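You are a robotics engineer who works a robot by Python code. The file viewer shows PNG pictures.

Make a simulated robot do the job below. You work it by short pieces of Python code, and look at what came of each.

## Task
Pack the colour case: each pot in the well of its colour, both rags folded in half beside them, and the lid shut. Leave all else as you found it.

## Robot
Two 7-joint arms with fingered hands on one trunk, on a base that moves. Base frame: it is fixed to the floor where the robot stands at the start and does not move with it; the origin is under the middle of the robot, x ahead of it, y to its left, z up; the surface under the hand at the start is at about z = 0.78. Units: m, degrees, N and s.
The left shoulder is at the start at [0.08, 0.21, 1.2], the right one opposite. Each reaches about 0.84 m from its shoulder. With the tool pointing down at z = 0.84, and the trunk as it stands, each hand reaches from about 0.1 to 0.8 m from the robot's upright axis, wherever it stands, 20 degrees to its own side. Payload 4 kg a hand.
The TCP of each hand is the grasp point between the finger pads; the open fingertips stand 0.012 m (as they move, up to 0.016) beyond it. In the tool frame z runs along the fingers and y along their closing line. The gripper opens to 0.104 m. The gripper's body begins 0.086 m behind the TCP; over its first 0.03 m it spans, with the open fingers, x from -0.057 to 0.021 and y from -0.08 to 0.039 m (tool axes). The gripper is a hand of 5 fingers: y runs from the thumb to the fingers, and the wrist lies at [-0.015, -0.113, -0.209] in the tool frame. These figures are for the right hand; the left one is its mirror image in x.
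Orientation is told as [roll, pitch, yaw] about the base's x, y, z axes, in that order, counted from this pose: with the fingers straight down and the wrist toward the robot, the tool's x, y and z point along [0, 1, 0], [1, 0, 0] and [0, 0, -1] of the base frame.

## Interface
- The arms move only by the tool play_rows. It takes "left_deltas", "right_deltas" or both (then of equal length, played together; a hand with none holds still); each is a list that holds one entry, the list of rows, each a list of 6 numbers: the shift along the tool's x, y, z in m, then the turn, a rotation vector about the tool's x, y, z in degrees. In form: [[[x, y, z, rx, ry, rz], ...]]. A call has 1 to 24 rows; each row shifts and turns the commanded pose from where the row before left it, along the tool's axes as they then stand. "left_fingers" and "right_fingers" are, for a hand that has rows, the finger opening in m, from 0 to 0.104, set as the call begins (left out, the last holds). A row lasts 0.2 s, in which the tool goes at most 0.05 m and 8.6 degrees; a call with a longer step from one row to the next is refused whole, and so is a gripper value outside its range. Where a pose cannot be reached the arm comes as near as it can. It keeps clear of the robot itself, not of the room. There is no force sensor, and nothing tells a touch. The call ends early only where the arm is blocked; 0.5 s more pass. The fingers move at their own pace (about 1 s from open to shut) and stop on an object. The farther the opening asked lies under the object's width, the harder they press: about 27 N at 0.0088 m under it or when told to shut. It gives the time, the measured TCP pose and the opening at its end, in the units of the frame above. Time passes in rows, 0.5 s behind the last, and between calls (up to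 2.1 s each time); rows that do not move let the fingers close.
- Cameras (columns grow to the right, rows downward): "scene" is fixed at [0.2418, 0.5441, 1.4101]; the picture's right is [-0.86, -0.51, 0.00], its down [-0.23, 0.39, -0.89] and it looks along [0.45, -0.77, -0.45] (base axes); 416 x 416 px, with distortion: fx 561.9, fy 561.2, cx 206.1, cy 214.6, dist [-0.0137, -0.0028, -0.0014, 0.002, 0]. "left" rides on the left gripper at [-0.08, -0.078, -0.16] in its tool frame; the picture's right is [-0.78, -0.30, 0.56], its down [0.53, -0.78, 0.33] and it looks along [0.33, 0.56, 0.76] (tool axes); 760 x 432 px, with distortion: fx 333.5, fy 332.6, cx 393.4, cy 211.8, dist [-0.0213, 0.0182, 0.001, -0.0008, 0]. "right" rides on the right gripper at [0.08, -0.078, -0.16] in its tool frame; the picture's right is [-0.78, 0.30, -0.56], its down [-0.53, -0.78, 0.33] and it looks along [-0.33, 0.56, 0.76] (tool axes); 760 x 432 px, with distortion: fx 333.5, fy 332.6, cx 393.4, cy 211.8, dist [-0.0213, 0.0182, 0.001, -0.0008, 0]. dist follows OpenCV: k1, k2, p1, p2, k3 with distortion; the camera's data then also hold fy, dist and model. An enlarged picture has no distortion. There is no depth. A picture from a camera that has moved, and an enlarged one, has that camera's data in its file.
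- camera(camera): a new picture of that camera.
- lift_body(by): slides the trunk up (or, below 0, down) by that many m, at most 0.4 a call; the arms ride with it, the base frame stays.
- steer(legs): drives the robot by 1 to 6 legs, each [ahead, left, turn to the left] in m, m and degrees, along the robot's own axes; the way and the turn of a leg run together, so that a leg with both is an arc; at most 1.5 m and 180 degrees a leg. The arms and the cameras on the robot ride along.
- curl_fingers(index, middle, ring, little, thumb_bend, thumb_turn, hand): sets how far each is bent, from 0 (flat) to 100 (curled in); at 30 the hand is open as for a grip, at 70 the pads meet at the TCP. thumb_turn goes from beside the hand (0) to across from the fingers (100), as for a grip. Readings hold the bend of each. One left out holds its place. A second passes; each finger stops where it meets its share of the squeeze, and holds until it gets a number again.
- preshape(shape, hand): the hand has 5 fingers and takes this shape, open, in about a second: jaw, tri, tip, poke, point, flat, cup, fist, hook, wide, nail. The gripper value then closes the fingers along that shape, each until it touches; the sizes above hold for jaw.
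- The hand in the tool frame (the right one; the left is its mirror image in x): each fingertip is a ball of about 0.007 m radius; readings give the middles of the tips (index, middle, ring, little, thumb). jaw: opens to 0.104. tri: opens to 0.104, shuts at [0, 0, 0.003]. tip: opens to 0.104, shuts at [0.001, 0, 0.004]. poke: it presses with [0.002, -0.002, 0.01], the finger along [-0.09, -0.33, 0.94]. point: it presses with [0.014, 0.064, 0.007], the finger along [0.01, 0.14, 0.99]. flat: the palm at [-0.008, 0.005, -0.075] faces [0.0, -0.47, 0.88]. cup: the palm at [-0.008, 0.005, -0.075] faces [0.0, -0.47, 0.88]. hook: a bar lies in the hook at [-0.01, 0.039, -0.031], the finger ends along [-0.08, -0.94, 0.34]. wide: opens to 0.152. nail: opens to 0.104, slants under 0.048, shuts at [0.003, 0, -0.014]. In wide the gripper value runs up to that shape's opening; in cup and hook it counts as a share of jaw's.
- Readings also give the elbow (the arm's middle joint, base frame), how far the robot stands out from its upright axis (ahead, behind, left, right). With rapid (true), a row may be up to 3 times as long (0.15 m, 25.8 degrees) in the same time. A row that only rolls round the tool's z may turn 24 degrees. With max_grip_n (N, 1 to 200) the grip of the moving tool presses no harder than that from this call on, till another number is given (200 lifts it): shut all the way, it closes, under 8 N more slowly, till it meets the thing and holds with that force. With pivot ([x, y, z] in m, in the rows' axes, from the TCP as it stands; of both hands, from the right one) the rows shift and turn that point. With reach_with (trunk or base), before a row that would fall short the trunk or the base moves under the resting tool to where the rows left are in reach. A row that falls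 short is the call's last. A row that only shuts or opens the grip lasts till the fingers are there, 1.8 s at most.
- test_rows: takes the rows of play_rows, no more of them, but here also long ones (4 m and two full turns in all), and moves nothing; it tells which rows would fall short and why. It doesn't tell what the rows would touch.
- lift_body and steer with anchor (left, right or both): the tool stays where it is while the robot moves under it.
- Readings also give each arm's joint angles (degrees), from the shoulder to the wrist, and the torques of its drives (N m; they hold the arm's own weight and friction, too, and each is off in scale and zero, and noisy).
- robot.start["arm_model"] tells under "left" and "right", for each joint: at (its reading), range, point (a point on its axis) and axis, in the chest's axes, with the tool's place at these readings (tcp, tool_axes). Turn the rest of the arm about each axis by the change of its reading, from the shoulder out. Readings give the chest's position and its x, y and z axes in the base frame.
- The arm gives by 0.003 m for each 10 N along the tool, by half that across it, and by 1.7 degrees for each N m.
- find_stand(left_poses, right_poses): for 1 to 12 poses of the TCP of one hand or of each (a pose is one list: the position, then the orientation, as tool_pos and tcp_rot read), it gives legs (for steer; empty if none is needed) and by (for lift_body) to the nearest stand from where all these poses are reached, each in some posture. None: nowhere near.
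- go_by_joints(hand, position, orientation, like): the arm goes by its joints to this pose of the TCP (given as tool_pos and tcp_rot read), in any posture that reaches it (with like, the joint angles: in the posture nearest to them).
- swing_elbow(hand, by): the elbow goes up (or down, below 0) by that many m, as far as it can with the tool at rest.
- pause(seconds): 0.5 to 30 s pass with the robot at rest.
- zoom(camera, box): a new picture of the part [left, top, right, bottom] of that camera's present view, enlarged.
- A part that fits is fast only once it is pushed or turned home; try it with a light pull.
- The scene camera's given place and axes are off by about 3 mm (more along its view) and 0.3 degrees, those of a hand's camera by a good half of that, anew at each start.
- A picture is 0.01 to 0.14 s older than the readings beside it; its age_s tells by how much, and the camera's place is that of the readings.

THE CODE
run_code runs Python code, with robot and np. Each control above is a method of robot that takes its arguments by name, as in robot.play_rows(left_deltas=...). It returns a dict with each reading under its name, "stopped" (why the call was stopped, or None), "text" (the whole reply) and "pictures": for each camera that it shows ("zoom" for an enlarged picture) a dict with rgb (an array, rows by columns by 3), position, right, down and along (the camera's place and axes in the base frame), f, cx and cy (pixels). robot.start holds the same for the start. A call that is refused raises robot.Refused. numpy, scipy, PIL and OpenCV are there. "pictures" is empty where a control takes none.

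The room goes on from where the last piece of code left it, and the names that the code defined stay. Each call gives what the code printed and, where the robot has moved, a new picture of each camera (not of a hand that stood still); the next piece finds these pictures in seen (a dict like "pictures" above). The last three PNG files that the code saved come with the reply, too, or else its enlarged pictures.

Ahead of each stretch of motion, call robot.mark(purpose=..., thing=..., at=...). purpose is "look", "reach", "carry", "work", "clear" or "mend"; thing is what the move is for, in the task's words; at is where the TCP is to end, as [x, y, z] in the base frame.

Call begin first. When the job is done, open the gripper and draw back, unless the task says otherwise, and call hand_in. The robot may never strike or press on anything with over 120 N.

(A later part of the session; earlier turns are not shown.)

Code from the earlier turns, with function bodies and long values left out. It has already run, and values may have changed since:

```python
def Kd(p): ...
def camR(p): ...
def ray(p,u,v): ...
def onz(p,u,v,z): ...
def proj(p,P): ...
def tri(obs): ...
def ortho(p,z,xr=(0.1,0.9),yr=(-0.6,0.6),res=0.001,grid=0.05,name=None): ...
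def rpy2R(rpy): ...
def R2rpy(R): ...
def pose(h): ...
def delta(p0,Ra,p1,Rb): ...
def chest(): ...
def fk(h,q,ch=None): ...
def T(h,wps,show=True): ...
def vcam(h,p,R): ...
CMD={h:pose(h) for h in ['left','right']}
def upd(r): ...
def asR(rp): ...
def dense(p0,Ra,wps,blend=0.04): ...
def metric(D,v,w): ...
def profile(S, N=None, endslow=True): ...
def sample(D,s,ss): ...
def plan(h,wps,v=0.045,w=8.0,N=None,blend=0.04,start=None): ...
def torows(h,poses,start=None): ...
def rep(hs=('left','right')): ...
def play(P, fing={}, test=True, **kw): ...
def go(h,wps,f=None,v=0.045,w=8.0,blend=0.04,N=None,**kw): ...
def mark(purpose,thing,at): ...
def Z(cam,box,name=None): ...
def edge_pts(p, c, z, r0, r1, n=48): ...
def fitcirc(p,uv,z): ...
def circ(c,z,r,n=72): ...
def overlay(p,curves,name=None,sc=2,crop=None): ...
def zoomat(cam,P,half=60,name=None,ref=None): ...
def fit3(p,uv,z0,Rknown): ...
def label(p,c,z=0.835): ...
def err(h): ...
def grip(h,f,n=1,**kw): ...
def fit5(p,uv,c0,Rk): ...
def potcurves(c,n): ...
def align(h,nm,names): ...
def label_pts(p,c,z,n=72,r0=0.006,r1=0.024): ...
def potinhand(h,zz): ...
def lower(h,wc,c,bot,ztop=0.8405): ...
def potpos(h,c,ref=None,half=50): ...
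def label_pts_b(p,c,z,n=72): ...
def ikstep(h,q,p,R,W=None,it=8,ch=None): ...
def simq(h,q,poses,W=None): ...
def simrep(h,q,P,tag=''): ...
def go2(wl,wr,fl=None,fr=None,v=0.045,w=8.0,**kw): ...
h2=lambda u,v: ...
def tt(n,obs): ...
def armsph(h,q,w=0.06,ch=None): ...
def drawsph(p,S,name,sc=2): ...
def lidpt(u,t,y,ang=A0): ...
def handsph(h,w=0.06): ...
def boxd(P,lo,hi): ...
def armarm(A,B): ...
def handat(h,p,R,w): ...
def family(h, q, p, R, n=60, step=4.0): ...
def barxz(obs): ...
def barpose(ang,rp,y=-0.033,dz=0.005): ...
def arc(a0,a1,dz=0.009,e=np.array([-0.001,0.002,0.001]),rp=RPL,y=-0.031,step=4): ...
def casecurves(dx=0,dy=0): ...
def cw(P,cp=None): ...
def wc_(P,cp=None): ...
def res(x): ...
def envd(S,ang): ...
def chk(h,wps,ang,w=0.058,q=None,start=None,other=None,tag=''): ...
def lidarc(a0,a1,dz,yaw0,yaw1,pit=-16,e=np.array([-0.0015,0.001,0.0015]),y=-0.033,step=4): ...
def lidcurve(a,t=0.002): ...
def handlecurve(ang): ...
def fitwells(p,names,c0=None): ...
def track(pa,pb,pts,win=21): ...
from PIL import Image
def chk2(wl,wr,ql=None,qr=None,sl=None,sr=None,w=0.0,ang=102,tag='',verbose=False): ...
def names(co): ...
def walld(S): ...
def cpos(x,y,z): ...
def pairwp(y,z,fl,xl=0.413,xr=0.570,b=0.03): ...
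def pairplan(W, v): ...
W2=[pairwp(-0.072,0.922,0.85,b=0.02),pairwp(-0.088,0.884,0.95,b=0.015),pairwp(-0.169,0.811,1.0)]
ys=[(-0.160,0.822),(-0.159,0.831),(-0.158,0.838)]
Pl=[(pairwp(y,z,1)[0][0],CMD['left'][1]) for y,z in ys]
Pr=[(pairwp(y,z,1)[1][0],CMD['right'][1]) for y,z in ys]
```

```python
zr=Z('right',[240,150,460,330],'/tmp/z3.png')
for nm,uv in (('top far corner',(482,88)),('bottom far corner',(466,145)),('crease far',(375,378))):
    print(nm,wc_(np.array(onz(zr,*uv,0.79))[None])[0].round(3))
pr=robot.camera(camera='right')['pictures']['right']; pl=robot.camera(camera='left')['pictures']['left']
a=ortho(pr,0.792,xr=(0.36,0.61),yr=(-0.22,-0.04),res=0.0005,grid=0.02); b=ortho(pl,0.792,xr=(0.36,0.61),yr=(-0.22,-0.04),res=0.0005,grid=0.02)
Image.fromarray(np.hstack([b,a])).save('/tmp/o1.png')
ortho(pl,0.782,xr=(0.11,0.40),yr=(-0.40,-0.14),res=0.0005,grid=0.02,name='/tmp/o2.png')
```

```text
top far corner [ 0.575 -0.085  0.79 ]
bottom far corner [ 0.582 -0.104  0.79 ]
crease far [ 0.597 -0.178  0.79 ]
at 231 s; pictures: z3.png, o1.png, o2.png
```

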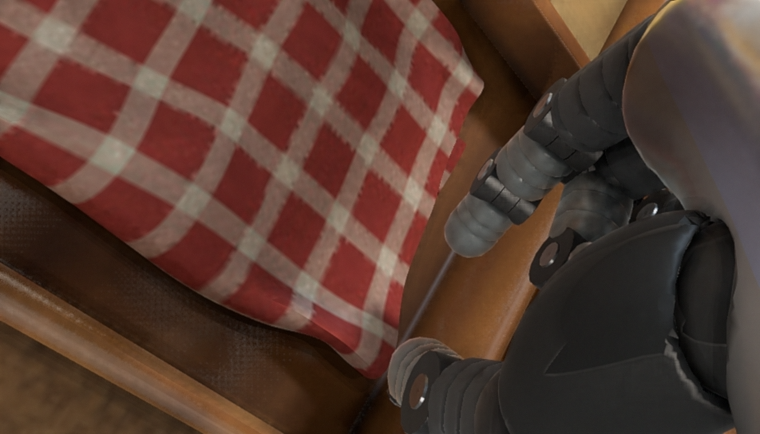

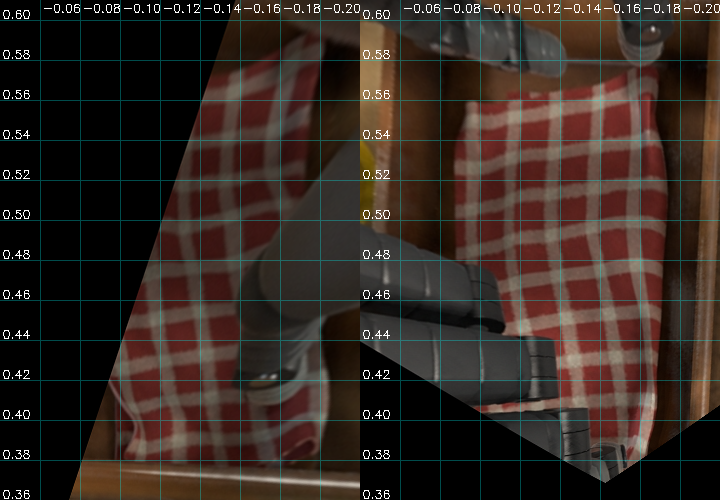

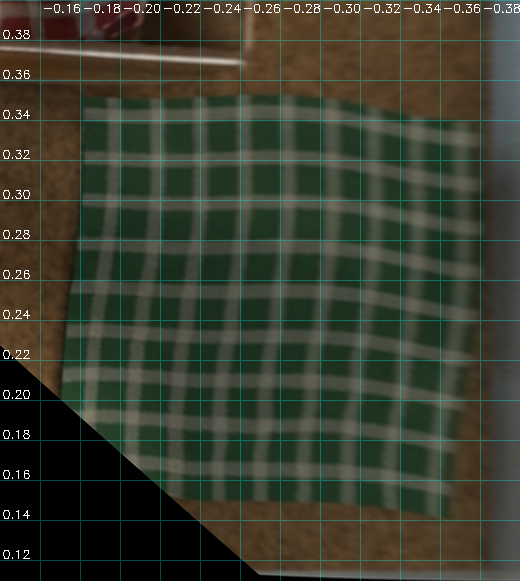

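```python
for yp in (-0.05,0.0,0.05):
    print('--- mid-line at',yp)
    wl=[((0.39,-0.12,0.90),(0,-15,-92)),((0.22,0.20,0.90),(0,0,-90))]
    wr=[((0.53,-0.16,0.91),(-15,8,80)),((0.27,-0.195,0.88),(0,0,0)),((0.252,-0.197,0.80),(0,0,0))]
    S=chk2(wl,wr,w=0.1,tag='in')
    S=chk2([((0.20,0.25,0.88),(0,0,-90))],[((0.252,yp+0.08,0.79),(0,0,0))],*S,w=0.1,tag='drag')
    S=chk2([((0.20,0.24,0.88),(0,0,-90)),((0.167,yp,0.84),(0,0,-90))],[((0.28,yp+0.05,0.85),(0,0,40)),((0.333,yp,0.84),(0,0,90))],*S,w=0.03,tag='hover')
    S=chk2([((0.167,yp,0.791),(0,0,-90))],[((0.333,yp,0.791),(0,0,90))],*S,w=0.03,tag='pinch')
```

```text
--- mid-line at -0.05
in qL [  88.  104. -127.  132.  123.  -36.  -82.] qR [ 24. -51.  -8. 134.   9. -49. -25.] elb [0.07 0.5  1.28] [-0.14 -0.11  1.02] 
    {'L': {'back': 0.274, 'right': 0.169, 'table': 0.027, 'case': -0.015, 'lid': 0.159}, 'R': {'back': 0.161, 'right': 0.032, 'table': 0.006, 'case': -0.003, 'lid': 0.025}} arms 0.036 miss [np.float64(0.0), np.float64(0.0)]
drag qL [ 100.  102. -130.  127.  124.  -44.  -97.] qR [ 41. -66. -56. 111. -69. -35.  24.] elb [0.01 0.49 1.27] [-0.14 -0.04  1.09] 
    {'L': {'back': 0.463, 'right': 0.514, 'table': 0.086, 'case': 0.155, 'lid': 0.358}, 'R': {'back': 0.423, 'right': 0.119, 'table': -0.004, 'case': 0.031, 'lid': 0.269}} arms 0.058 miss [np.float64(0.0), np.float64(0.0)]
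hover qL [  40.   41. -122.  127.   30.  -64.    7.] qR [ 44.  11. -60. 110.  46. -99. -59.] elb [0.22 0.35 0.98] [ 0.1  -0.26  0.9 ] 
    {'L': {'back': 0.448, 'right': 0.278, 'table': 0.046, 'case': 0.153, 'lid': 0.376}, 'R': {'back': 0.343, 'right': 0.048, 'table': -0.001, 'case': 0.019, 'lid': 0.224}} arms 0.059 miss [np.float64(0.0), np.float64(0.0)]
pinch qL [  44.   41. -130.  120.   26.  -54.    6.] qR [ 48.   4. -61. 104.  39. -95. -70.] elb [0.22 0.36 0.98] [ 0.07 -0.23  0.9 ] 
    {'L': {'back': 0.449, 'right': 0.278, 'table': -0.003, 'case': 0.143, 'lid': 0.379}, 'R': {'back': 0.344, 'right': 0.052, 'table': -0.003, 'case': -0.004, 'lid': 0.216}} arms 0.072 miss [np.float64(0.0), np.float64(0.0)]
--- mid-line at 0.0
in qL [  88.  104. -127.  132.  123.  -36.  -82.] qR [ 24. -51.  -8. 134.   9. -49. -25.] elb [0.07 0.5  1.28] [-0.14 -0.11  1.02] 
    {'L': {'back': 0.274, 'right': 0.169, 'table': 0.027, 'case': -0.015, 'lid': 0.159}, 'R': {'back': 0.161, 'right': 0.032, 'table': 0.006, 'case': -0.003, 'lid': 0.025}} arms 0.036 miss [np.float64(0.0), np.float64(0.0)]
drag qL [ 100.  102. -130.  127.  124.  -44.  -97.] qR [ 44. -66. -63. 102. -82. -38.  36.] elb [0.01 0.49 1.27] [-0.13 -0.03  1.09] 
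    {'L': {'back': 0.463, 'right': 0.514, 'table': 0.086, 'case': 0.155, 'lid': 0.358}, 'R': {'back': 0.423, 'right': 0.119, 'table': -0.004, 'case': 0.031, 'lid': 0.269}} arms 0.018 miss [np.float64(0.0), np.float64(0.0)]
hover qL [  56.   49. -133.  132.   33.  -57.    2.] qR [  97.  -24. -103.  107.   14. -109.  -79.] elb [0.2  0.41 1.01] [ 0.08 -0.09  0.92] 
    {'L': {'back': 0.472, 'right': 0.328, 'table': 0.046, 'case': 0.155, 'lid': 0.377}, 'R': {'back': 0.348, 'right': 0.149, 'table': -0.001, 'case': 0.022, 'lid': 0.226}} arms 0.017 miss [np.float64(0.0), np.float64(0.0)]
pinch qL [  58.   48. -140.  125.   28.  -48.    0.] qR [ 90. -19. -96. 102.  18. -99. -81.] elb [0.19 0.41 1.01] [ 0.06 -0.12  0.91] 
    {'L': {'back': 0.473, 'right': 0.328, 'table': -0.003, 'case': 0.145, 'lid': 0.382}, 'R': {'back': 0.348, 'right': 0.143, 'table': -0.003, 'case': -0.001, 'lid': 0.219}} arms 0.022 miss [np.float64(0.0), np.float64(0.0)]
--- mid-line at 0.05
in qL [  88.  104. -127.  132.  123.  -36.  -82.] qR [ 24. -51.  -8. 134.   9. -49. -25.] elb [0.07 0.5  1.28] [-0.14 -0.11  1.02] 
    {'L': {'back': 0.274, 'right': 0.169, 'table': 0.027, 'case': -0.015, 'lid': 0.159}, 'R': {'back': 0.161, 'right': 0.032, 'table': 0.006, 'case': -0.003, 'lid': 0.025}} arms 0.036 miss [np.float64(0.0), np.float64(0.0)]
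drag qL [ 100.  102. -130.  127.  124.  -44.  -97.] qR [ 49. -66. -69.  92. -91. -42.  46.] elb [0.01 0.49 1.27] [-0.12 -0.02  1.08] 
    {'L': {'back': 0.462, 'right': 0.513, 'table': 0.086, 'case': 0.155, 'lid': 0.358}, 'R': {'back': 0.423, 'right': 0.119, 'table': -0.004, 'case': 0.031, 'lid': 0.269}} arms -0.013 miss [np.float64(0.0), np.float64(0.0)]
hover qL [  69.   61. -140.  136.   39.  -47.   -7.] qR [  91.  -37.  -97.  103.    0. -104.  -84.] elb [0.17 0.46 1.07] [ 0.06 -0.03  0.96] 
    {'L': {'back': 0.482, 'right': 0.378, 'table': 0.046, 'case': 0.156, 'lid': 0.378}, 'R': {'back': 0.349, 'right': 0.168, 'table': -0.001, 'case': 0.024, 'lid': 0.229}} arms -0.011 miss [np.float64(0.0), np.float64(0.0)]
pinch qL [  70.   58. -147.  128.   34.  -40.  -10.] qR [ 88. -33. -91.  97.   4. -96. -86.] elb [0.16 0.46 1.05] [ 0.05 -0.05  0.95] 
    {'L': {'back': 0.502, 'right': 0.378, 'table': -0.003, 'case': 0.148, 'lid': 0.384}, 'R': {'back': 0.35, 'right': 0.163, 'table': -0.003, 'case': -0.001, 'lid': 0.222}} arms 0.037 miss [np.float64(0.0), np.float64(0.0)]
at 231 s; pictures: none, as the robot has not moved
```

```python
chest_real=chest
def simgreen(off,yp,yawd=0):
    global chest
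    c0,C0=chest_real()
    chest=lambda: (c0+np.array(off),C0)
    try:
        sl=(CMD['left'][0]+off,CMD['left'][1]); sr=(CMD['right'][0]+off,CMD['right'][1])
        print('=== off',off,'mid-line',yp)
        wl=[((0.22,0.20,0.92),(0,0,-90))]
        wr=[((0.27,-0.195,0.88),(0,0,yawd)),((0.252,-0.197,0.80),(0,0,yawd))]
        S=chk2(wl,wr,None,None,sl,sr,w=0.1,tag='in')
        S=chk2([((0.20,0.20,0.90),(0,0,-90))],[((0.245,yp+0.08,0.79),(0,0,yawd))],*S,w=0.1,tag='drag')
        S=chk2([((0.20,0.19,0.90),(0,0,-90)),((0.16,yp,0.84),(0,0,-90))],[((0.28,yp+0.05,0.85),(0,0,40)),((0.325,yp,0.84),(-12,0,90))],*S,w=0.03,tag='hover')
        S=chk2([((0.16,yp,0.791),(0,0,-90))],[((0.325,yp,0.791),(-12,0,90))],*S,w=0.03,tag='pinch')
        W=[(((0.17,yp,0.93),(0,0,-90),0.04),((0.335,yp,0.93),(-12,0,90),0.04)), pairwp(-0.04,0.94,0.7),pairwp(-0.088,0.884,0.95,b=0.015),pairwp(-0.169,0.815,1.0)]
        S=chk2([w[0] for w in W],[w[1] for w in W],*S,tag='lay')
    finally: chest=chest_real
simgreen(np.array([0,0,0.15]),-0.07)
simgreen(np.array([-0.12,0,0.06]),-0.07)
simgreen(np.array([-0.08,0,0.10]),-0.10)
```

```text
=== off [0.   0.   0.15] mid-line -0.07
in qL [  78.   84. -147.  115.  110.  -22.  -85.] qR [ 31. -42.  -7. 102.  25. -29. -47.] elb [0.13 0.5  1.34] [-0.11 -0.1   1.14] 
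    {'L': {'back': 0.277, 'right': 0.172, 'table': 0.126, 'case': 0.117, 'lid': 0.191}, 'R': {'back': 0.164, 'right': 0.035, 'table': 0.006, 'case': 0.027, 'lid': 0.056}} arms 0.043 miss [np.float64(0.0), np.float64(0.0)]
drag qL [  88.   77. -147.  114.   96.  -29.  -82.] qR [ 60. -62. -32.  86.  -0.  -3. -50.] elb [0.08 0.5  1.3 ] [-0.07  0.02  1.23] 
    {'L': {'back': 0.463, 'right': 0.512, 'table': 0.106, 'case': 0.165, 'lid': 0.362}, 'R': {'back': 0.423, 'right': 0.122, 'table': -0.004, 'case': 0.031, 'lid': 0.269}} arms 0.028 miss [np.float64(0.0), np.float64(0.0)]
hover qL [  45.   32. -137.  100.   20.  -39.    2.] qR [  25.  -14.  -25.   96.   33.  -75. -101.] elb [0.19 0.34 1.1 ] [-0.   -0.18  1.06] 
    {'L': {'back': 0.308, 'right': 0.258, 'table': 0.046, 'case': 0.152, 'lid': 0.362}, 'R': {'back': 0.38, 'right': 0.123, 'table': -0.001, 'case': 0.026, 'lid': 0.242}} arms -0.026 miss [np.float64(0.117), np.float64(0.0)]
pinch qL [  44.   29. -139.   90.   20.  -31.    1.] qR [  26.  -12.  -25.   86.   35.  -68. -107.] elb [0.18 0.33 1.09] [ 0.   -0.18  1.06] 
    {'L': {'back': 0.481, 'right': 0.258, 'table': -0.003, 'case': 0.148, 'lid': 0.385}, 'R': {'back': 0.38, 'right': 0.122, 'table': -0.005, 'case': 0.008, 'lid': 0.235}} arms 0.049 miss [np.float64(0.0), np.float64(0.0)]
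lay qL [  -2.   36.  -74.   39.  125.  -40. -107.] qR [  22.   28.  -32.   54.   42.  -61. -101.] elb [0.25 0.22 1.1 ] [ 0.19 -0.27  1.08] 
    {'L': {'back': 0.271, 'right': 0.186, 'table': 0.006, 'case': -0.024, 'lid': 0.152}, 'R': {'back': 0.154, 'right': 0.038, 'table': 0.004, 'case': -0.025, 'lid': 0.016}} arms 0.044 miss [np.float64(0.0), np.float64(0.0)]
=== off [-0.12  0.    0.06] mid-line -0.07
in qL [  69.   92. -122.  107.  125.  -42.  -79.] qR [ 25. -21. -17. 111.   0. -54. -11.] elb [0.05 0.49 1.28] [-0.16 -0.16  0.99] 
    {'L': {'back': 0.395, 'right': 0.172, 'table': 0.081, 'case': 0.089, 'lid': 0.288}, 'R': {'back': 0.281, 'right': 0.035, 'table': 0.006, 'case': 0.027, 'lid': 0.153}} arms 0.044 miss [np.float64(0.0), np.float64(0.0)]
drag qL [  71.   90. -126.  109.  122.  -39.  -80.] qR [ 30.  -8. -74.  95. -34. -67.  47.] elb [0.04 0.5  1.27] [-0.09 -0.21  0.96] 
    {'L': {'back': 0.462, 'right': 0.512, 'table': 0.106, 'case': 0.165, 'lid': 0.362}, 'R': {'back': 0.423, 'right': 0.105, 'table': -0.004, 'case': 0.031, 'lid': 0.269}} arms 0.028 miss [np.float64(0.0), np.float64(0.0)]
hover qL [  -5.   94. -147.  103.  161.   13.  -65.] qR [ 35.  19. -50.  89.  47. -80. -77.] elb [0.26 0.19 1.3 ] [ 0.02 -0.27  0.97] 
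    {'L': {'back': 0.425, 'right': 0.258, 'table': 0.046, 'case': 0.159, 'lid': 0.376}, 'R': {'back': 0.38, 'right': 0.035, 'table': -0.001, 'case': 0.026, 'lid': 0.242}} arms 0.041 miss [np.float64(0.0), np.float64(0.0)]
pinch qL [  -4.   84. -147.   95.  160.   13.  -70.] qR [ 35.  16. -50.  82.  46. -74. -83.] elb [0.26 0.2  1.24] [ 0.01 -0.26  0.97] 
    {'L': {'back': 0.424, 'right': 0.258, 'table': -0.003, 'case': 0.148, 'lid': 0.381}, 'R': {'back': 0.38, 'right': 0.037, 'table': -0.005, 'case': 0.008, 'lid': 0.235}} arms 0.049 miss [np.float64(0.0), np.float64(0.0)]
lay qL [ -10.   60.  -99.   22.  164.  -50. -109.] qR [  12.   57.  -40.   25.   61.  -60. -102.] elb [0.22 0.18 1.11] [ 0.2  -0.28  1.08] 
    {'L': {'back': 0.273, 'right': 0.186, 'table': 0.006, 'case': -0.024, 'lid': 0.152}, 'R': {'back': 0.154, 'right': 0.011, 'table': 0.004, 'case': -0.025, 'lid': 0.016}} arms 0.044 miss [np.float64(0.0), np.float64(0.0)]
=== off [-0.08  0.    0.1 ] mid-line -0.1
in qL [  72.   89. -131.  110.  121.  -34.  -82.] qR [ 29. -30. -15. 108.   5. -43. -21.] elb [0.08 0.5  1.31] [-0.15 -0.13  1.05] 
    {'L': {'back': 0.356, 'right': 0.172, 'table': 0.12, 'case': 0.09, 'lid': 0.258}, 'R': {'back': 0.242, 'right': 0.035, 'table': 0.006, 'case': 0.027, 'lid': 0.123}} arms 0.043 miss [np.float64(0.0), np.float64(0.0)]
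drag qL [  73.   87. -136.  111.  118.  -31.  -83.] qR [ 53. -47. -50.  96. -42. -30.   6.] elb [0.07 0.5  1.3 ] [-0.15 -0.04  1.1 ] 
    {'L': {'back': 0.463, 'right': 0.512, 'table': 0.106, 'case': 0.165, 'lid': 0.363}, 'R': {'back': 0.423, 'right': 0.119, 'table': -0.004, 'case': 0.031, 'lid': 0.269}} arms 0.054 miss [np.float64(0.0), np.float64(0.0)]
hover qL [  23.   45. -115.   98.   40.  -42.    2.] qR [ 30.   4. -31.  92.  39. -84. -92.] elb [0.19 0.31 1.09] [-0.   -0.22  1.  ] 
    {'L': {'back': 0.468, 'right': 0.228, 'table': 0.046, 'case': 0.158, 'lid': 0.376}, 'R': {'back': 0.38, 'right': 0.082, 'table': -0.001, 'case': 0.024, 'lid': 0.241}} arms 0.049 miss [np.float64(0.0), np.float64(0.0)]
pinch qL [  22.   42. -118.   90.   39.  -34.   -1.] qR [ 30.   4. -31.  83.  40. -77. -99.] elb [0.18 0.3  1.08] [-0.   -0.22  1.  ] 
    {'L': {'back': 0.481, 'right': 0.228, 'table': -0.003, 'case': 0.147, 'lid': 0.383}, 'R': {'back': 0.38, 'right': 0.083, 'table': -0.005, 'case': 0.008, 'lid': 0.233}} arms 0.049 miss [np.float64(0.0), np.float64(0.0)]
lay qL [  -8.   47.  -67.   27.  126.  -49. -105.] qR [  14.   46.  -31.   36.   49.  -61. -101.] elb [0.21 0.2  1.09] [ 0.19 -0.27  1.08] 
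    {'L': {'back': 0.271, 'right': 0.186, 'table': 0.006, 'case': -0.024, 'lid': 0.152}, 'R': {'back': 0.154, 'right': 0.037, 'table': 0.004, 'case': -0.025, 'lid': 0.016}} arms 0.044 miss [np.float64(0.0), np.float64(0.0)]
at 231 s; pictures: none, as the robot has not moved
```

```python
yp=-0.05
wl=[((0.39,-0.11,0.90),(0,-18,-92)),((0.21,0.16,0.90),(0,0,-90))]
wr=[((0.53,-0.165,0.90),(-18,12,87)),((0.27,-0.205,0.885),(0,15,90),0.03),((0.252,-0.214,0.81),(0,15,90))]
S=chk2(wl,wr,w=0.03,tag='in'); T('left',[w[:2] for w in wl]); T('right',[w[:2] for w in wr])
wr2=[((0.252,-0.214,0.7955),(0,15,90),0),((0.245,yp+0.07,0.7955),(0,15,90))]
S=chk2([wl[-1]],wr2,*S,w=0.03,tag='drag'); T('right',[w[:2] for w in wr+wr2])
wl3=[((0.165,yp,0.84),(0,0,-90))]; wr3=[((0.26,yp+0.06,0.83),(0,12,90)),((0.326,yp,0.83),(-12,0,90))]
S=chk2(wl3,wr3,*S,w=0.03,tag='hover')
wl4=[((0.162,yp,0.791),(0,0,-90))]; wr4=[((0.326,yp,0.791),(-12,0,90))]
S=chk2(wl4,wr4,*S,w=0.03,tag='pinch'); T('left',[w[:2] for w in wl+wl3+wl4]); T('right',[w[:2] for w in wr+wr2+wr3+wr4])
W=[(((0.17,yp,0.93),(0,0,-90),0.04),((0.335,yp,0.93),(-12,0,90),0.04)), pairwp(-0.04,0.94,0.7),pairwp(-0.088,0.884,0.95,b=0.015),pairwp(-0.169,0.815,1.0)]
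S=chk2([w[0] for w in W],[w[1] for w in W],*S,tag='lay'); T('left',[w[:2] for w in wl+wl3+wl4+[w[0] for w in W]]); T('right',[w[:2] for w in wr+wr2+wr3+wr4+[w[1] for w in W]])
```

```text
in qL [  76.  107. -133.  137.  118.  -22.  -69.] qR [  98.   53. -119.  123.   63.  -78.  -57.] elb [0.13 0.49 1.3 ] [ 0.03 -0.45  1.02] 
    {'L': {'back': 0.275, 'right': 0.195, 'table': 0.042, 'case': 0.0, 'lid': 0.159}, 'R': {'back': 0.162, 'right': -0.143, 'table': 0.01, 'case': 0.003, 'lid': 0.026}} arms 0.027 miss [np.float64(0.0), np.float64(0.0)]
left ((0.21, 0.16, 0.9), (0, 0, -90)) every row is in reach
right ((0.252, -0.214, 0.81), (0, 15, 90)) every row is in reach
drag qL [  76.  107. -133.  137.  118.  -22.  -69.] qR [ 43.   2. -89. 111.  17. -95. -40.] elb [0.13 0.49 1.3 ] [ 0.07 -0.23  0.9 ] 
    {'L': {'back': 0.469, 'right': 0.488, 'table': 0.106, 'case': 0.16, 'lid': 0.365}, 'R': {'back': 0.423, 'right': -0.138, 'table': -0.004, 'case': 0.053, 'lid': 0.289}} arms 0.049 miss [np.float64(0.0), np.float64(0.0)]
right ((0.245, 0.020000000000000004, 0.7955), (0, 15, 90)) every row is in reach
hover qL [  33.   49. -122.  127.   30.  -59.   17.] qR [ 55. -11. -61. 118.  27. -97. -83.] elb [0.27 0.35 1.01] [ 0.03 -0.17  0.91] 
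    {'L': {'back': 0.406, 'right': 0.278, 'table': 0.046, 'case': 0.154, 'lid': 0.36}, 'R': {'back': 0.379, 'right': 0.059, 'table': 0.0, 'case': 0.023, 'lid': 0.24}} arms 0.008 miss [np.float64(0.0), np.float64(0.0)]
pinch qL [  36.   47. -130.  120.   24.  -50.   17.] qR [ 54. -17. -55. 113.  24. -92. -92.] elb [0.25 0.35 1.  ] [ 0.01 -0.14  0.91] 
    {'L': {'back': 0.407, 'right': 0.278, 'table': -0.003, 'case': 0.148, 'lid': 0.362}, 'R': {'back': 0.379, 'right': 0.13, 'table': -0.005, 'case': 0.008, 'lid': 0.235}} arms 0.038 miss [np.float64(0.0), np.float64(0.0)]
left ((0.162, -0.05, 0.791), (0, 0, -90)) every row is in reach
right ((0.326, -0.05, 0.791), (-12, 0, 90)) every row is in reach
lay qL [ 15.  43. -81.  73.  96. -40. -65.] qR [ 39.  41. -58.  77.  53. -75. -78.] elb [0.27 0.28 0.98] [ 0.22 -0.35  0.97] 
    {'L': {'back': 0.264, 'right': 0.186, 'table': 0.006, 'case': -0.024, 'lid': 0.151}, 'R': {'back': 0.154, 'right': -0.037, 'table': 0.004, 'case': -0.025, 'lid': 0.016}} arms 0.042 miss [np.float64(0.0), np.float64(0.0)]
left (array([ 0.39444235, -0.1690207 ,  0.815     ]), (0, -25.0, -93)) every row is in reach
right (array([ 0.55122719, -0.17723744,  0.815     ]), (-20, 12.0, 87)) right hand would fall short: row 10, 11, 12 (row 10: the arm would meet the other arm; short by 0.205 m and 10.0 degrees; another posture of the arm reaches the last pose; with reach_with the robot looks for a place from which the rows are in reach)
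at 231 s; pictures: scene
```

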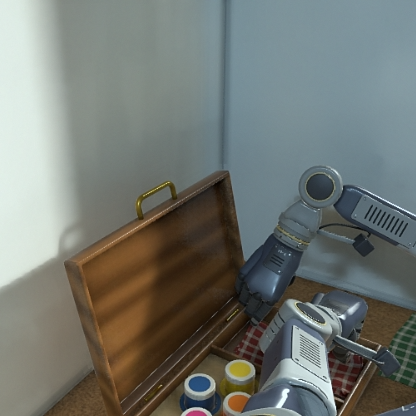

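```python
def tcp_for(tip,rp,tool):
    return np.array(tip)-rpy2R(rp)@np.array(tool)
IDX=(0,0.022,0.004)
for yaw in (0,20,35,50,65):
  for pit in (10,):
    rp=(0,pit,yaw)
    a=tcp_for((0.25,-0.195,0.80),rp,IDX)
    wr=[((0.53,-0.16,0.90),(-18,12,80)),((a[0]+0.02,a[1]+0.01,0.885),rp,0.03),(a,rp)]
    S=chk2(wl,wr,w=0.03,tag=f'in {yaw} {pit}')
    rp2=(0,pit,max(yaw,80)); b=tcp_for((0.245,0.04,0.788),rp2,IDX)
    S=chk2([wl[-1]],[(b,rp2)],*S,w=0.03,tag='   drag')
```

```text
in 0 10 qL [  76.  107. -133.  137.  118.  -22.  -69.] qR [ 21. -46. -10. 137.   0. -66. -16.] elb [0.13 0.49 1.3 ] [-0.14 -0.13  1.  ] 
    {'L': {'back': 0.274, 'right': 0.193, 'table': 0.04, 'case': -0.002, 'lid': 0.159}, 'R': {'back': 0.161, 'right': 0.034, 'table': 0.01, 'case': 0.003, 'lid': 0.025}} arms 0.024 miss [np.float64(0.0), np.float64(0.0)]
   drag qL [  76.  107. -133.  137.  118.  -22.  -69.] qR [ -1.  -8. -39. 115.  13. -89. -40.] elb [0.13 0.49 1.3 ] [ 0.02 -0.23  0.9 ] 
    {'L': {'back': 0.469, 'right': 0.488, 'table': 0.106, 'case': 0.16, 'lid': 0.365}, 'R': {'back': 0.442, 'right': 0.084, 'table': -0.002, 'case': 0.064, 'lid': 0.3}} arms 0.054 miss [np.float64(0.0), np.float64(0.0)]
in 20 10 qL [  76.  107. -133.  137.  118.  -22.  -69.] qR [ 31. -40.  -6. 136.  16. -78. -48.] elb [0.13 0.49 1.3 ] [-0.1  -0.11  0.98] 
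    {'L': {'back': 0.275, 'right': 0.194, 'table': 0.041, 'case': -0.001, 'lid': 0.159}, 'R': {'back': 0.162, 'right': 0.034, 'table': 0.01, 'case': 0.003, 'lid': 0.025}} arms 0.028 miss [np.float64(0.0), np.float64(0.0)]
   drag qL [  76.  107. -133.  137.  118.  -22.  -69.] qR [ 15. -10. -52. 115.  10. -89. -43.] elb [0.13 0.49 1.3 ] [ 0.01 -0.21  0.91] 
    {'L': {'back': 0.469, 'right': 0.488, 'table': 0.106, 'case': 0.16, 'lid': 0.365}, 'R': {'back': 0.442, 'right': 0.086, 'table': -0.002, 'case': 0.064, 'lid': 0.299}} arms 0.054 miss [np.float64(0.0), np.float64(0.0)]
in 35 10 qL [  76.  107. -133.  137.  118.  -22.  -69.] qR [ 36. -33.  -6. 133.  22. -90. -65.] elb [0.13 0.49 1.3 ] [-0.07 -0.11  0.96] 
    {'L': {'back': 0.275, 'right': 0.195, 'table': 0.042, 'case': -0.0, 'lid': 0.159}, 'R': {'back': 0.161, 'right': 0.034, 'table': 0.01, 'case': 0.003, 'lid': 0.025}} arms 0.029 miss [np.float64(0.0), np.float64(0.0)]
   drag qL [  76.  107. -133.  137.  118.  -22.  -69.] qR [ 21. -12. -57. 115.   9. -90. -45.] elb [0.13 0.49 1.3 ] [ 0.   -0.2   0.91] 
    {'L': {'back': 0.469, 'right': 0.488, 'table': 0.106, 'case': 0.16, 'lid': 0.365}, 'R': {'back': 0.442, 'right': 0.068, 'table': -0.002, 'case': 0.063, 'lid': 0.298}} arms 0.054 miss [np.float64(0.0), np.float64(0.0)]
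in 50 10 qL [  76.  107. -133.  137.  118.  -22.  -69.] qR [-17. -32.  31. 130.  38. -86. -54.] elb [0.13 0.49 1.3 ] [-0.09 -0.25  0.95] 
    {'L': {'back': 0.275, 'right': 0.195, 'table': 0.042, 'case': -0.0, 'lid': 0.159}, 'R': {'back': 0.161, 'right': 0.034, 'table': 0.01, 'case': 0.003, 'lid': 0.025}} arms 0.029 miss [np.float64(0.0), np.float64(0.0)]
   drag qL [  76.  107. -133.  137.  118.  -22.  -69.] qR [-39.  -6.  -4. 115.  15. -87. -35.] elb [0.13 0.49 1.3 ] [ 0.04 -0.24  0.9 ] 
    {'L': {'back': 0.469, 'right': 0.488, 'table': 0.106, 'case': 0.16, 'lid': 0.365}, 'R': {'back': 0.442, 'right': 0.031, 'table': -0.002, 'case': 0.059, 'lid': 0.294}} arms 0.054 miss [np.float64(0.0), np.float64(0.0)]
in 65 10 qL [  76.  107. -133.  137.  118.  -22.  -69.] qR [  95.   75. -134.  127.   62.  -43.  -26.] elb [0.13 0.49 1.3 ] [ 0.04 -0.5   1.13] 
    {'L': {'back': 0.275, 'right': 0.195, 'table': 0.042, 'case': 0.0, 'lid': 0.159}, 'R': {'back': 0.162, 'right': -0.191, 'table': 0.01, 'case': 0.003, 'lid': 0.025}} arms 0.029 miss [np.float64(0.0), np.float64(0.0)]
   drag qL [  76.  107. -133.  137.  118.  -22.  -69.] qR [  46.   31. -112.  115.   31.  -75.   -5.] elb [0.13 0.49 1.3 ] [ 0.18 -0.34  0.95] 
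    {'L': {'back': 0.469, 'right': 0.488, 'table': 0.106, 'case': 0.16, 'lid': 0.365}, 'R': {'back': 0.44, 'right': -0.184, 'table': -0.002, 'case': 0.057, 'lid': 0.291}} arms 0.054 miss [np.float64(0.0), np.float64(0.0)]
at 231 s; pictures: none, as the robot has not moved
```

```python
def both_test(Wl,Wr):
    rl=[];rr=[]; sl,sr=CMD['left'],CMD['right']
    for (pl_,ol),(pr_,orr) in zip([w[:2] for w in Wl],[w[:2] for w in Wr]):
        nl=(np.array(pl_,float),asR(ol)); nr=(np.array(pr_,float),asR(orr))
        rl.append(delta(*sl,*nl)); rr.append(delta(*sr,*nr)); sl,sr=nl,nr
    print('  test:',robot.test_rows(left_deltas=[rl],right_deltas=[rr])['text'].split('\n')[0][:400])
RH=((0.50,-0.15,1.03),(-15,10,87))
for yaw in (-20,-35,-50):
    ty=np.array([np.cos(np.radians(yaw)),np.sin(np.radians(yaw))])*0.059
    c_=np.array([0.252,-0.188+ty[1]])
    wl=[((0.385,-0.14,0.90),(0,-18,-88)),((c_[0]+0.01,c_[1]+0.01,0.87),(0,0,yaw),0.03),((*c_,0.80),(0,0,yaw))]
    wr=[((0.535,-0.16,0.93),(-18,12,87)),RH,RH]
    S=chk2(wl,wr,w=0.1,tag=f'in {yaw}')
    wl2=[((c_[0]-0.006,c_[1]+0.22,0.79),(0,0,yaw))]
    S=chk2(wl2,[RH],*S,w=0.1,tag='  drag')
    wl3=[((0.23,0.0,0.83),(0,0,yaw-10)),((0.165,-0.05,0.83),(0,0,-90))]; wr3=[((0.44,-0.11,0.96),(-14,5,88)),((0.33,-0.05,0.84),(-12,0,90))]
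    S=chk2(wl3,wr3,*S,w=0.03,tag='  hover')
    both_test(wl+wl2+wl3,wr+[RH]+wr3)
```

```text
in -20 qL [  49.  117. -147.  134.  157.   30.  -38.] qR [  20.   55.  -25.   94.   54. -115.  -58.] elb [0.24 0.41 1.35] [ 0.3  -0.3   1.01] 
    {'L': {'back': 0.269, 'right': 0.166, 'table': 0.029, 'case': -0.013, 'lid': 0.138}, 'R': {'back': 0.16, 'right': 0.006, 'table': 0.033, 'case': -0.009, 'lid': 0.023}} arms 0.032 miss [np.float64(0.383), np.float64(0.0)]
  drag qL [  63.   30. -146.  122.  162.   82. -110.] qR [  20.   55.  -25.   94.   54. -115.  -58.] elb [0.15 0.36 0.95] [ 0.3  -0.3   1.01] 
    {'L': {'back': 0.335, 'right': 0.322, 'table': -0.004, 'case': 0.047, 'lid': 0.214}, 'R': {'back': 0.206, 'right': 0.007, 'table': 0.157, 'case': 0.141, 'lid': 0.108}} arms 0.184 miss [np.float64(0.377), np.float64(0.0)]
  hover qL [  28.   29. -147.  114.  164.   59. -136.] qR [ 26.  -4. -37. 118.  32. -95. -75.] elb [0.22 0.29 0.94] [ 0.04 -0.21  0.9 ] 
    {'L': {'back': 0.448, 'right': 0.244, 'table': -0.073, 'case': 0.067, 'lid': 0.304}, 'R': {'back': 0.21, 'right': 0.008, 'table': 0.044, 'case': 0.021, 'lid': 0.111}} arms 0.023 miss [np.float64(0.135), np.float64(0.0)]
  test: every row is in reach
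in -35 qL [   2.  113. -143.   82.  142.  -11.    2.] qR [  20.   54.  -25.   94.   54. -115.  -58.] elb [0.35 0.23 1.33] [ 0.3  -0.3   1.01] 
    {'L': {'back': 0.158, 'right': 0.162, 'table': 0.029, 'case': -0.013, 'lid': 0.035}, 'R': {'back': 0.16, 'right': 0.008, 'table': 0.034, 'case': -0.008, 'lid': 0.023}} arms -0.02 miss [np.float64(0.33), np.float64(0.0)]
  drag qL [  -3.   80. -145.  122.    9.  -73.  128.] qR [  20.   54.  -25.   94.   54. -115.  -58.] elb [0.38 0.2  1.17] [ 0.3  -0.3   1.01] 
    {'L': {'back': 0.168, 'right': 0.276, 'table': -0.004, 'case': 0.048, 'lid': 0.044}, 'R': {'back': 0.206, 'right': 0.008, 'table': 0.156, 'case': 0.14, 'lid': 0.108}} arms 0.024 miss [np.float64(0.327), np.float64(0.0)]
  hover qL [ -14.   98. -147.  126.   -4.  -37.  109.] qR [ 25.  -4. -36. 118.  32. -95. -75.] elb [0.37 0.15 1.26] [ 0.04 -0.21  0.9 ] 
    {'L': {'back': 0.304, 'right': 0.278, 'table': 0.003, 'case': 0.07, 'lid': 0.248}, 'R': {'back': 0.212, 'right': 0.01, 'table': 0.044, 'case': 0.021, 'lid': 0.112}} arms 0.056 miss [np.float64(0.0), np.float64(0.0)]
  test: every row is in reach
in -50 qL [  -2.  112. -141.   85.  146.   -9.  -10.] qR [  20.   55.  -26.   94.   55. -115.  -58.] elb [0.35 0.21 1.33] [ 0.3  -0.3   1.01] 
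    {'L': {'back': 0.206, 'right': 0.159, 'table': 0.03, 'case': -0.012, 'lid': 0.087}, 'R': {'back': 0.16, 'right': 0.006, 'table': 0.035, 'case': -0.007, 'lid': 0.023}} arms -0.024 miss [np.float64(0.274), np.float64(0.0)]
  drag qL [  50.  112. -141.  120.  124.    4.  -28.] qR [  20.   55.  -26.   94.   55. -115.  -58.] elb [0.25 0.42 1.33] [ 0.3  -0.3   1.01] 
    {'L': {'back': 0.213, 'right': 0.225, 'table': 0.084, 'case': 0.044, 'lid': 0.094}, 'R': {'back': 0.206, 'right': 0.006, 'table': 0.157, 'case': 0.141, 'lid': 0.108}} arms -0.004 miss [np.float64(0.271), np.float64(0.0)]
  hover qL [  12.  112. -141.  119.  124.    3.  -30.] qR [ 26.  -4. -37. 118.  32. -96. -75.] elb [0.34 0.28 1.33] [ 0.04 -0.21  0.9 ] 
    {'L': {'back': 0.329, 'right': 0.318, 'table': 0.084, 'case': 0.045, 'lid': 0.212}, 'R': {'back': 0.212, 'right': 0.007, 'table': 0.044, 'case': 0.021, 'lid': 0.112}} arms -0.019 miss [np.float64(0.207), np.float64(0.0)]
  test: every row is in reach
at 231 s; pictures: scene
```

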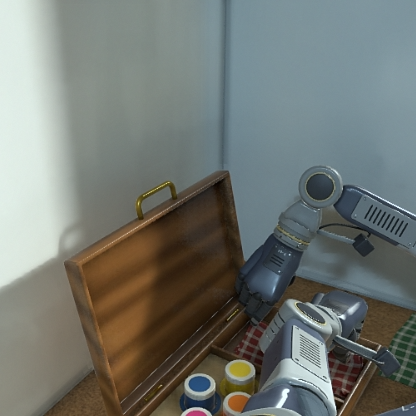

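```python
wl0=[((0.385,-0.145,0.90),(0,-15,-92))]; wr0=[((0.535,-0.16,0.92),(-18,12,87))]
S0_=chk2(wl0,wr0,w=0.03,tag='up')
FL=family('left',S0_[0],*S0_[2],n=50)
for i,q_ in list(enumerate(FL))[::4]: print(i,q_.round(0),fk('left',q_)[2][3].round(3))
FR=family('right',S0_[1],*S0_[3],n=16)
for i,q_ in list(enumerate(FR))[::4]: print(i,q_.round(0),fk('right',q_)[2][3].round(3))
```

```text
up qL [  12.   89. -115.   89.  129.  -17.  -47.] qR [  19.   41.  -25.   87.   40. -101.  -75.] elb [0.37 0.29 1.2 ] [ 0.25 -0.28  0.96] 
    {'L': {'back': 0.275, 'right': 0.19, 'table': 0.041, 'case': -0.001, 'lid': 0.159}, 'R': {'back': 0.161, 'right': 0.028, 'table': 0.044, 'case': 0.002, 'lid': 0.024}} arms 0.044 miss [np.float64(0.0), np.float64(0.0)]
0 [-32.  27.   2.  89.  43. -87. -53.] [0.179 0.146 0.923]
4 [-23.  27. -10.  89.  47. -84. -50.] [0.19  0.165 0.923]
8 [-14.  28. -22.  89.  51. -81. -47.] [0.203 0.185 0.926]
12 [ -6.  30. -34.  89.  55. -77. -45.] [0.217 0.205 0.932]
16 [  2.  34. -45.  89.  60. -73. -42.] [0.234 0.227 0.942]
20 [  8.  38. -57.  89.  65. -67. -39.] [0.253 0.25  0.958]
24 [ 13.  45. -67.  89.  71. -61. -36.] [0.275 0.272 0.98 ]
28 [ 16.  52. -77.  89.  77. -54. -33.] [0.297 0.292 1.01 ]
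32 [ 17.  60. -86.  89.  84. -46. -31.] [0.319 0.305 1.046]
36 [ 17.  68. -94.  89.  92. -38. -31.] [0.338 0.311 1.087]
40 [  16.   75. -102.   89.  101.  -30.  -32.] [0.353 0.309 1.127]
44 [  15.   82. -108.   89.  111.  -24.  -37.] [0.362 0.302 1.162]
48 [  13.   87. -113.   89.  123.  -19.  -43.] [0.368 0.292 1.19 ]
52 [  11.   90. -117.   89.  135.  -16.  -51.] [0.37  0.283 1.21 ]
56 [  10.   93. -120.   89.  147.  -14.  -61.] [0.371 0.275 1.225]
60 [   8.   95. -123.   89.  159.  -13.  -70.] [0.371 0.267 1.237]
0 [ -12.   40.   20.   87.   14. -111.  -93.] [ 0.252 -0.168  0.957]
4 [  -4.   39.    9.   87.   21. -109.  -88.] [ 0.25  -0.196  0.952]
8 [   4.   38.   -2.   87.   28. -107.  -84.] [ 0.249 -0.223  0.951]
12 [  11.   39.  -13.   87.   34. -105.  -79.] [ 0.249 -0.25   0.954]
16 [  19.   41.  -25.   87.   40. -101.  -75.] [ 0.248 -0.279  0.96 ]
20 [ 26.  43. -36.  87.  47. -98. -71.] [ 0.249 -0.308  0.97 ]
24 [ 32.  47. -47.  87.  54. -93. -67.] [ 0.25  -0.338  0.986]
28 [ 38.  53. -57.  87.  61. -87. -63.] [ 0.252 -0.367  1.008]
32 [ 42.  59. -67.  87.  68. -81. -60.] [ 0.255 -0.394  1.038]
at 231 s; pictures: none, as the robot has not moved
```

```python
for RH in (((0.53,-0.14,1.0),(-10,0,87)),((0.50,-0.13,1.03),(0,-5,80))):
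 for yaw in (-25,-45):
    ty=np.array([np.cos(np.radians(yaw)),np.sin(np.radians(yaw))])*0.059
    c_=np.array([0.252,-0.188+ty[1]])
    S=chk2([(S0_[2][0],S0_[2][1])],[RH],FL[24],FR[8],S0_[2],S0_[3],w=0.1,tag='R up')
    wl=[((c_[0]+0.01,c_[1]+0.01,0.87),(0,0,yaw),0.03),((*c_,0.80),(0,0,yaw))]
    S=chk2(wl,[RH],*S,w=0.1,tag=f'in {yaw}')
    wl2=[((c_[0]-0.006,c_[1]+0.22,0.79),(0,0,yaw))]
    S=chk2(wl2,[RH],*S,w=0.1,tag='  drag')
    wl3=[((0.23,0.0,0.83),(0,0,yaw-10)),((0.165,-0.05,0.83),(0,0,-90))]; wr3=[((0.44,-0.11,0.96),(-14,5,88)),((0.33,-0.05,0.84),(-12,0,90))]
    S=chk2(wl3,wr3,*S,w=0.03,tag='  hover')
```

```text
R up qL [ 13.  45. -67.  89.  71. -61. -36.] qR [   9.   50.   -5.   82.   46. -115.  -69.] elb [0.27 0.27 0.98] [ 0.29 -0.25  0.99] 
    {'L': {'back': 0.281, 'right': 0.173, 'table': 0.091, 'case': 0.049, 'lid': 0.18}, 'R': {'back': 0.172, 'right': 0.06, 'table': 0.107, 'case': 0.08, 'lid': 0.055}} arms 0.019 miss [np.float64(0.0), np.float64(0.0)]
in -25 qL [-34.  34. -66.  85.  -5. -89.  73.] qR [   9.   50.   -5.   82.   46. -115.  -69.] elb [0.22 0.13 0.95] [ 0.29 -0.25  0.99] 
    {'L': {'back': 0.288, 'right': 0.113, 'table': 0.006, 'case': 0.037, 'lid': 0.182}, 'R': {'back': 0.172, 'right': 0.06, 'table': 0.143, 'case': 0.113, 'lid': 0.068}} arms -0.044 miss [np.float64(0.0), np.float64(0.0)]
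  drag qL [  47.   39. -139.  122.  -12.  -82.   77.] qR [   9.   50.   -5.   82.   46. -115.  -69.] elb [0.21 0.36 0.97] [ 0.29 -0.25  0.99] 
    {'L': {'back': 0.425, 'right': 0.122, 'table': -0.004, 'case': 0.033, 'lid': 0.271}, 'R': {'back': 0.172, 'right': 0.06, 'table': 0.143, 'case': 0.113, 'lid': 0.068}} arms 0.006 miss [np.float64(0.0), np.float64(0.0)]
  hover qL [  23.   61. -125.  126.   27.  -50.   34.] qR [  6.  -3. -18. 118.  33. -95. -74.] elb [0.32 0.33 1.07] [ 0.04 -0.21  0.9 ] 
    {'L': {'back': 0.355, 'right': 0.278, 'table': 0.003, 'case': 0.067, 'lid': 0.304}, 'R': {'back': 0.179, 'right': 0.06, 'table': 0.044, 'case': 0.021, 'lid': 0.074}} arms 0.056 miss [np.float64(0.0), np.float64(0.0)]
R up qL [ 13.  45. -67.  89.  71. -61. -36.] qR [   9.   50.   -5.   82.   46. -115.  -69.] elb [0.27 0.27 0.98] [ 0.29 -0.25  0.99] 
    {'L': {'back': 0.281, 'right': 0.173, 'table': 0.091, 'case': 0.049, 'lid': 0.18}, 'R': {'back': 0.172, 'right': 0.06, 'table': 0.107, 'case': 0.08, 'lid': 0.055}} arms 0.019 miss [np.float64(0.0), np.float64(0.0)]
in -45 qL [-26.  35. -71.  87.   3. -76.  55.] qR [   9.   50.   -5.   82.   46. -115.  -69.] elb [0.24 0.15 0.95] [ 0.29 -0.25  0.99] 
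    {'L': {'back': 0.289, 'right': 0.097, 'table': 0.006, 'case': 0.047, 'lid': 0.183}, 'R': {'back': 0.172, 'right': 0.06, 'table': 0.143, 'case': 0.113, 'lid': 0.068}} arms -0.053 miss [np.float64(0.0), np.float64(0.0)]
  drag qL [  53.   40. -137.  122.   -2.  -66.   52.] qR [   9.   50.   -5.   82.   46. -115.  -69.] elb [0.19 0.38 0.98] [ 0.29 -0.25  0.99] 
    {'L': {'back': 0.436, 'right': 0.106, 'table': -0.004, 'case': 0.045, 'lid': 0.282}, 'R': {'back': 0.172, 'right': 0.06, 'table': 0.143, 'case': 0.113, 'lid': 0.068}} arms 0.009 miss [np.float64(0.0), np.float64(0.0)]
  hover qL [  29.   53. -124.  126.   28.  -54.   23.] qR [  6.  -3. -18. 118.  33. -95. -74.] elb [0.29 0.34 1.03] [ 0.04 -0.21  0.9 ] 
    {'L': {'back': 0.387, 'right': 0.278, 'table': 0.002, 'case': 0.067, 'lid': 0.303}, 'R': {'back': 0.18, 'right': 0.059, 'table': 0.044, 'case': 0.021, 'lid': 0.076}} arms 0.056 miss [np.float64(0.0), np.float64(0.0)]
R up qL [ 13.  45. -67.  89.  71. -61. -36.] qR [  15.   52.  -13.   85.   60. -115.  -49.] elb [0.27 0.27 0.98] [ 0.3  -0.28  1.  ] 
    {'L': {'back': 0.281, 'right': 0.173, 'table': 0.091, 'case': 0.049, 'lid': 0.18}, 'R': {'back': 0.175, 'right': 0.03, 'table': 0.106, 'case': 0.078, 'lid': 0.055}} arms 0.026 miss [np.float64(0.0), np.float64(0.0)]
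in -25 qL [-34.  34. -66.  85.  -5. -89.  73.] qR [  15.   52.  -13.   85.   60. -115.  -49.] elb [0.22 0.13 0.95] [ 0.3  -0.28  1.  ] 
    {'L': {'back': 0.288, 'right': 0.113, 'table': 0.006, 'case': 0.037, 'lid': 0.182}, 'R': {'back': 0.19, 'right': 0.031, 'table': 0.15, 'case': 0.126, 'lid': 0.093}} arms -0.016 miss [np.float64(0.0), np.float64(0.0)]
  drag qL [  47.   39. -139.  122.  -12.  -82.   77.] qR [  15.   52.  -13.   85.   60. -115.  -49.] elb [0.21 0.36 0.97] [ 0.3  -0.28  1.  ] 
    {'L': {'back': 0.425, 'right': 0.122, 'table': -0.004, 'case': 0.033, 'lid': 0.271}, 'R': {'back': 0.19, 'right': 0.031, 'table': 0.15, 'case': 0.126, 'lid': 0.093}} arms 0.022 miss [np.float64(0.0), np.float64(0.0)]
  hover qL [  23.   61. -125.  126.   27.  -50.   34.] qR [ 19.  -3. -30. 118.  32. -95. -74.] elb [0.32 0.33 1.07] [ 0.04 -0.21  0.9 ] 
    {'L': {'back': 0.355, 'right': 0.278, 'table': 0.003, 'case': 0.067, 'lid': 0.304}, 'R': {'back': 0.195, 'right': 0.031, 'table': 0.044, 'case': 0.021, 'lid': 0.097}} arms 0.056 miss [np.float64(0.0), np.float64(0.0)]
R up qL [ 13.  45. -67.  89.  71. -61. -36.] qR [  15.   52.  -13.   85.   60. -115.  -49.] elb [0.27 0.27 0.98] [ 0.3  -0.28  1.  ] 
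    {'L': {'back': 0.281, 'right': 0.173, 'table': 0.091, 'case': 0.049, 'lid': 0.18}, 'R': {'back': 0.175, 'right': 0.03, 'table': 0.106, 'case': 0.078, 'lid': 0.055}} arms 0.026 miss [np.float64(0.0), np.float64(0.0)]
in -45 qL [-26.  35. -71.  87.   3. -76.  55.] qR [  15.   52.  -13.   85.   60. -115.  -49.] elb [0.24 0.15 0.95] [ 0.3  -0.28  1.  ] 
    {'L': {'back': 0.289, 'right': 0.097, 'table': 0.006, 'case': 0.047, 'lid': 0.183}, 'R': {'back': 0.19, 'right': 0.031, 'table': 0.15, 'case': 0.126, 'lid': 0.093}} arms -0.029 miss [np.float64(0.0), np.float64(0.0)]
  drag qL [  53.   40. -137.  122.   -2.  -66.   52.] qR [  15.   52.  -13.   85.   60. -115.  -49.] elb [0.19 0.38 0.98] [ 0.3  -0.28  1.  ] 
    {'L': {'back': 0.436, 'right': 0.106, 'table': -0.004, 'case': 0.045, 'lid': 0.282}, 'R': {'back': 0.19, 'right': 0.031, 'table': 0.15, 'case': 0.126, 'lid': 0.093}} arms 0.028 miss [np.float64(0.0), np.float64(0.0)]
  hover qL [  29.   53. -124.  126.   28.  -54.   23.] qR [ 19.  -3. -30. 118.  32. -95. -74.] elb [0.29 0.34 1.03] [ 0.04 -0.21  0.9 ] 
    {'L': {'back': 0.387, 'right': 0.278, 'table': 0.002, 'case': 0.067, 'lid': 0.303}, 'R': {'back': 0.197, 'right': 0.031, 'table': 0.044, 'case': 0.021, 'lid': 0.098}} arms 0.056 miss [np.float64(0.0), np.float64(0.0)]
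at 231 s; pictures: none, as the robot has not moved
```

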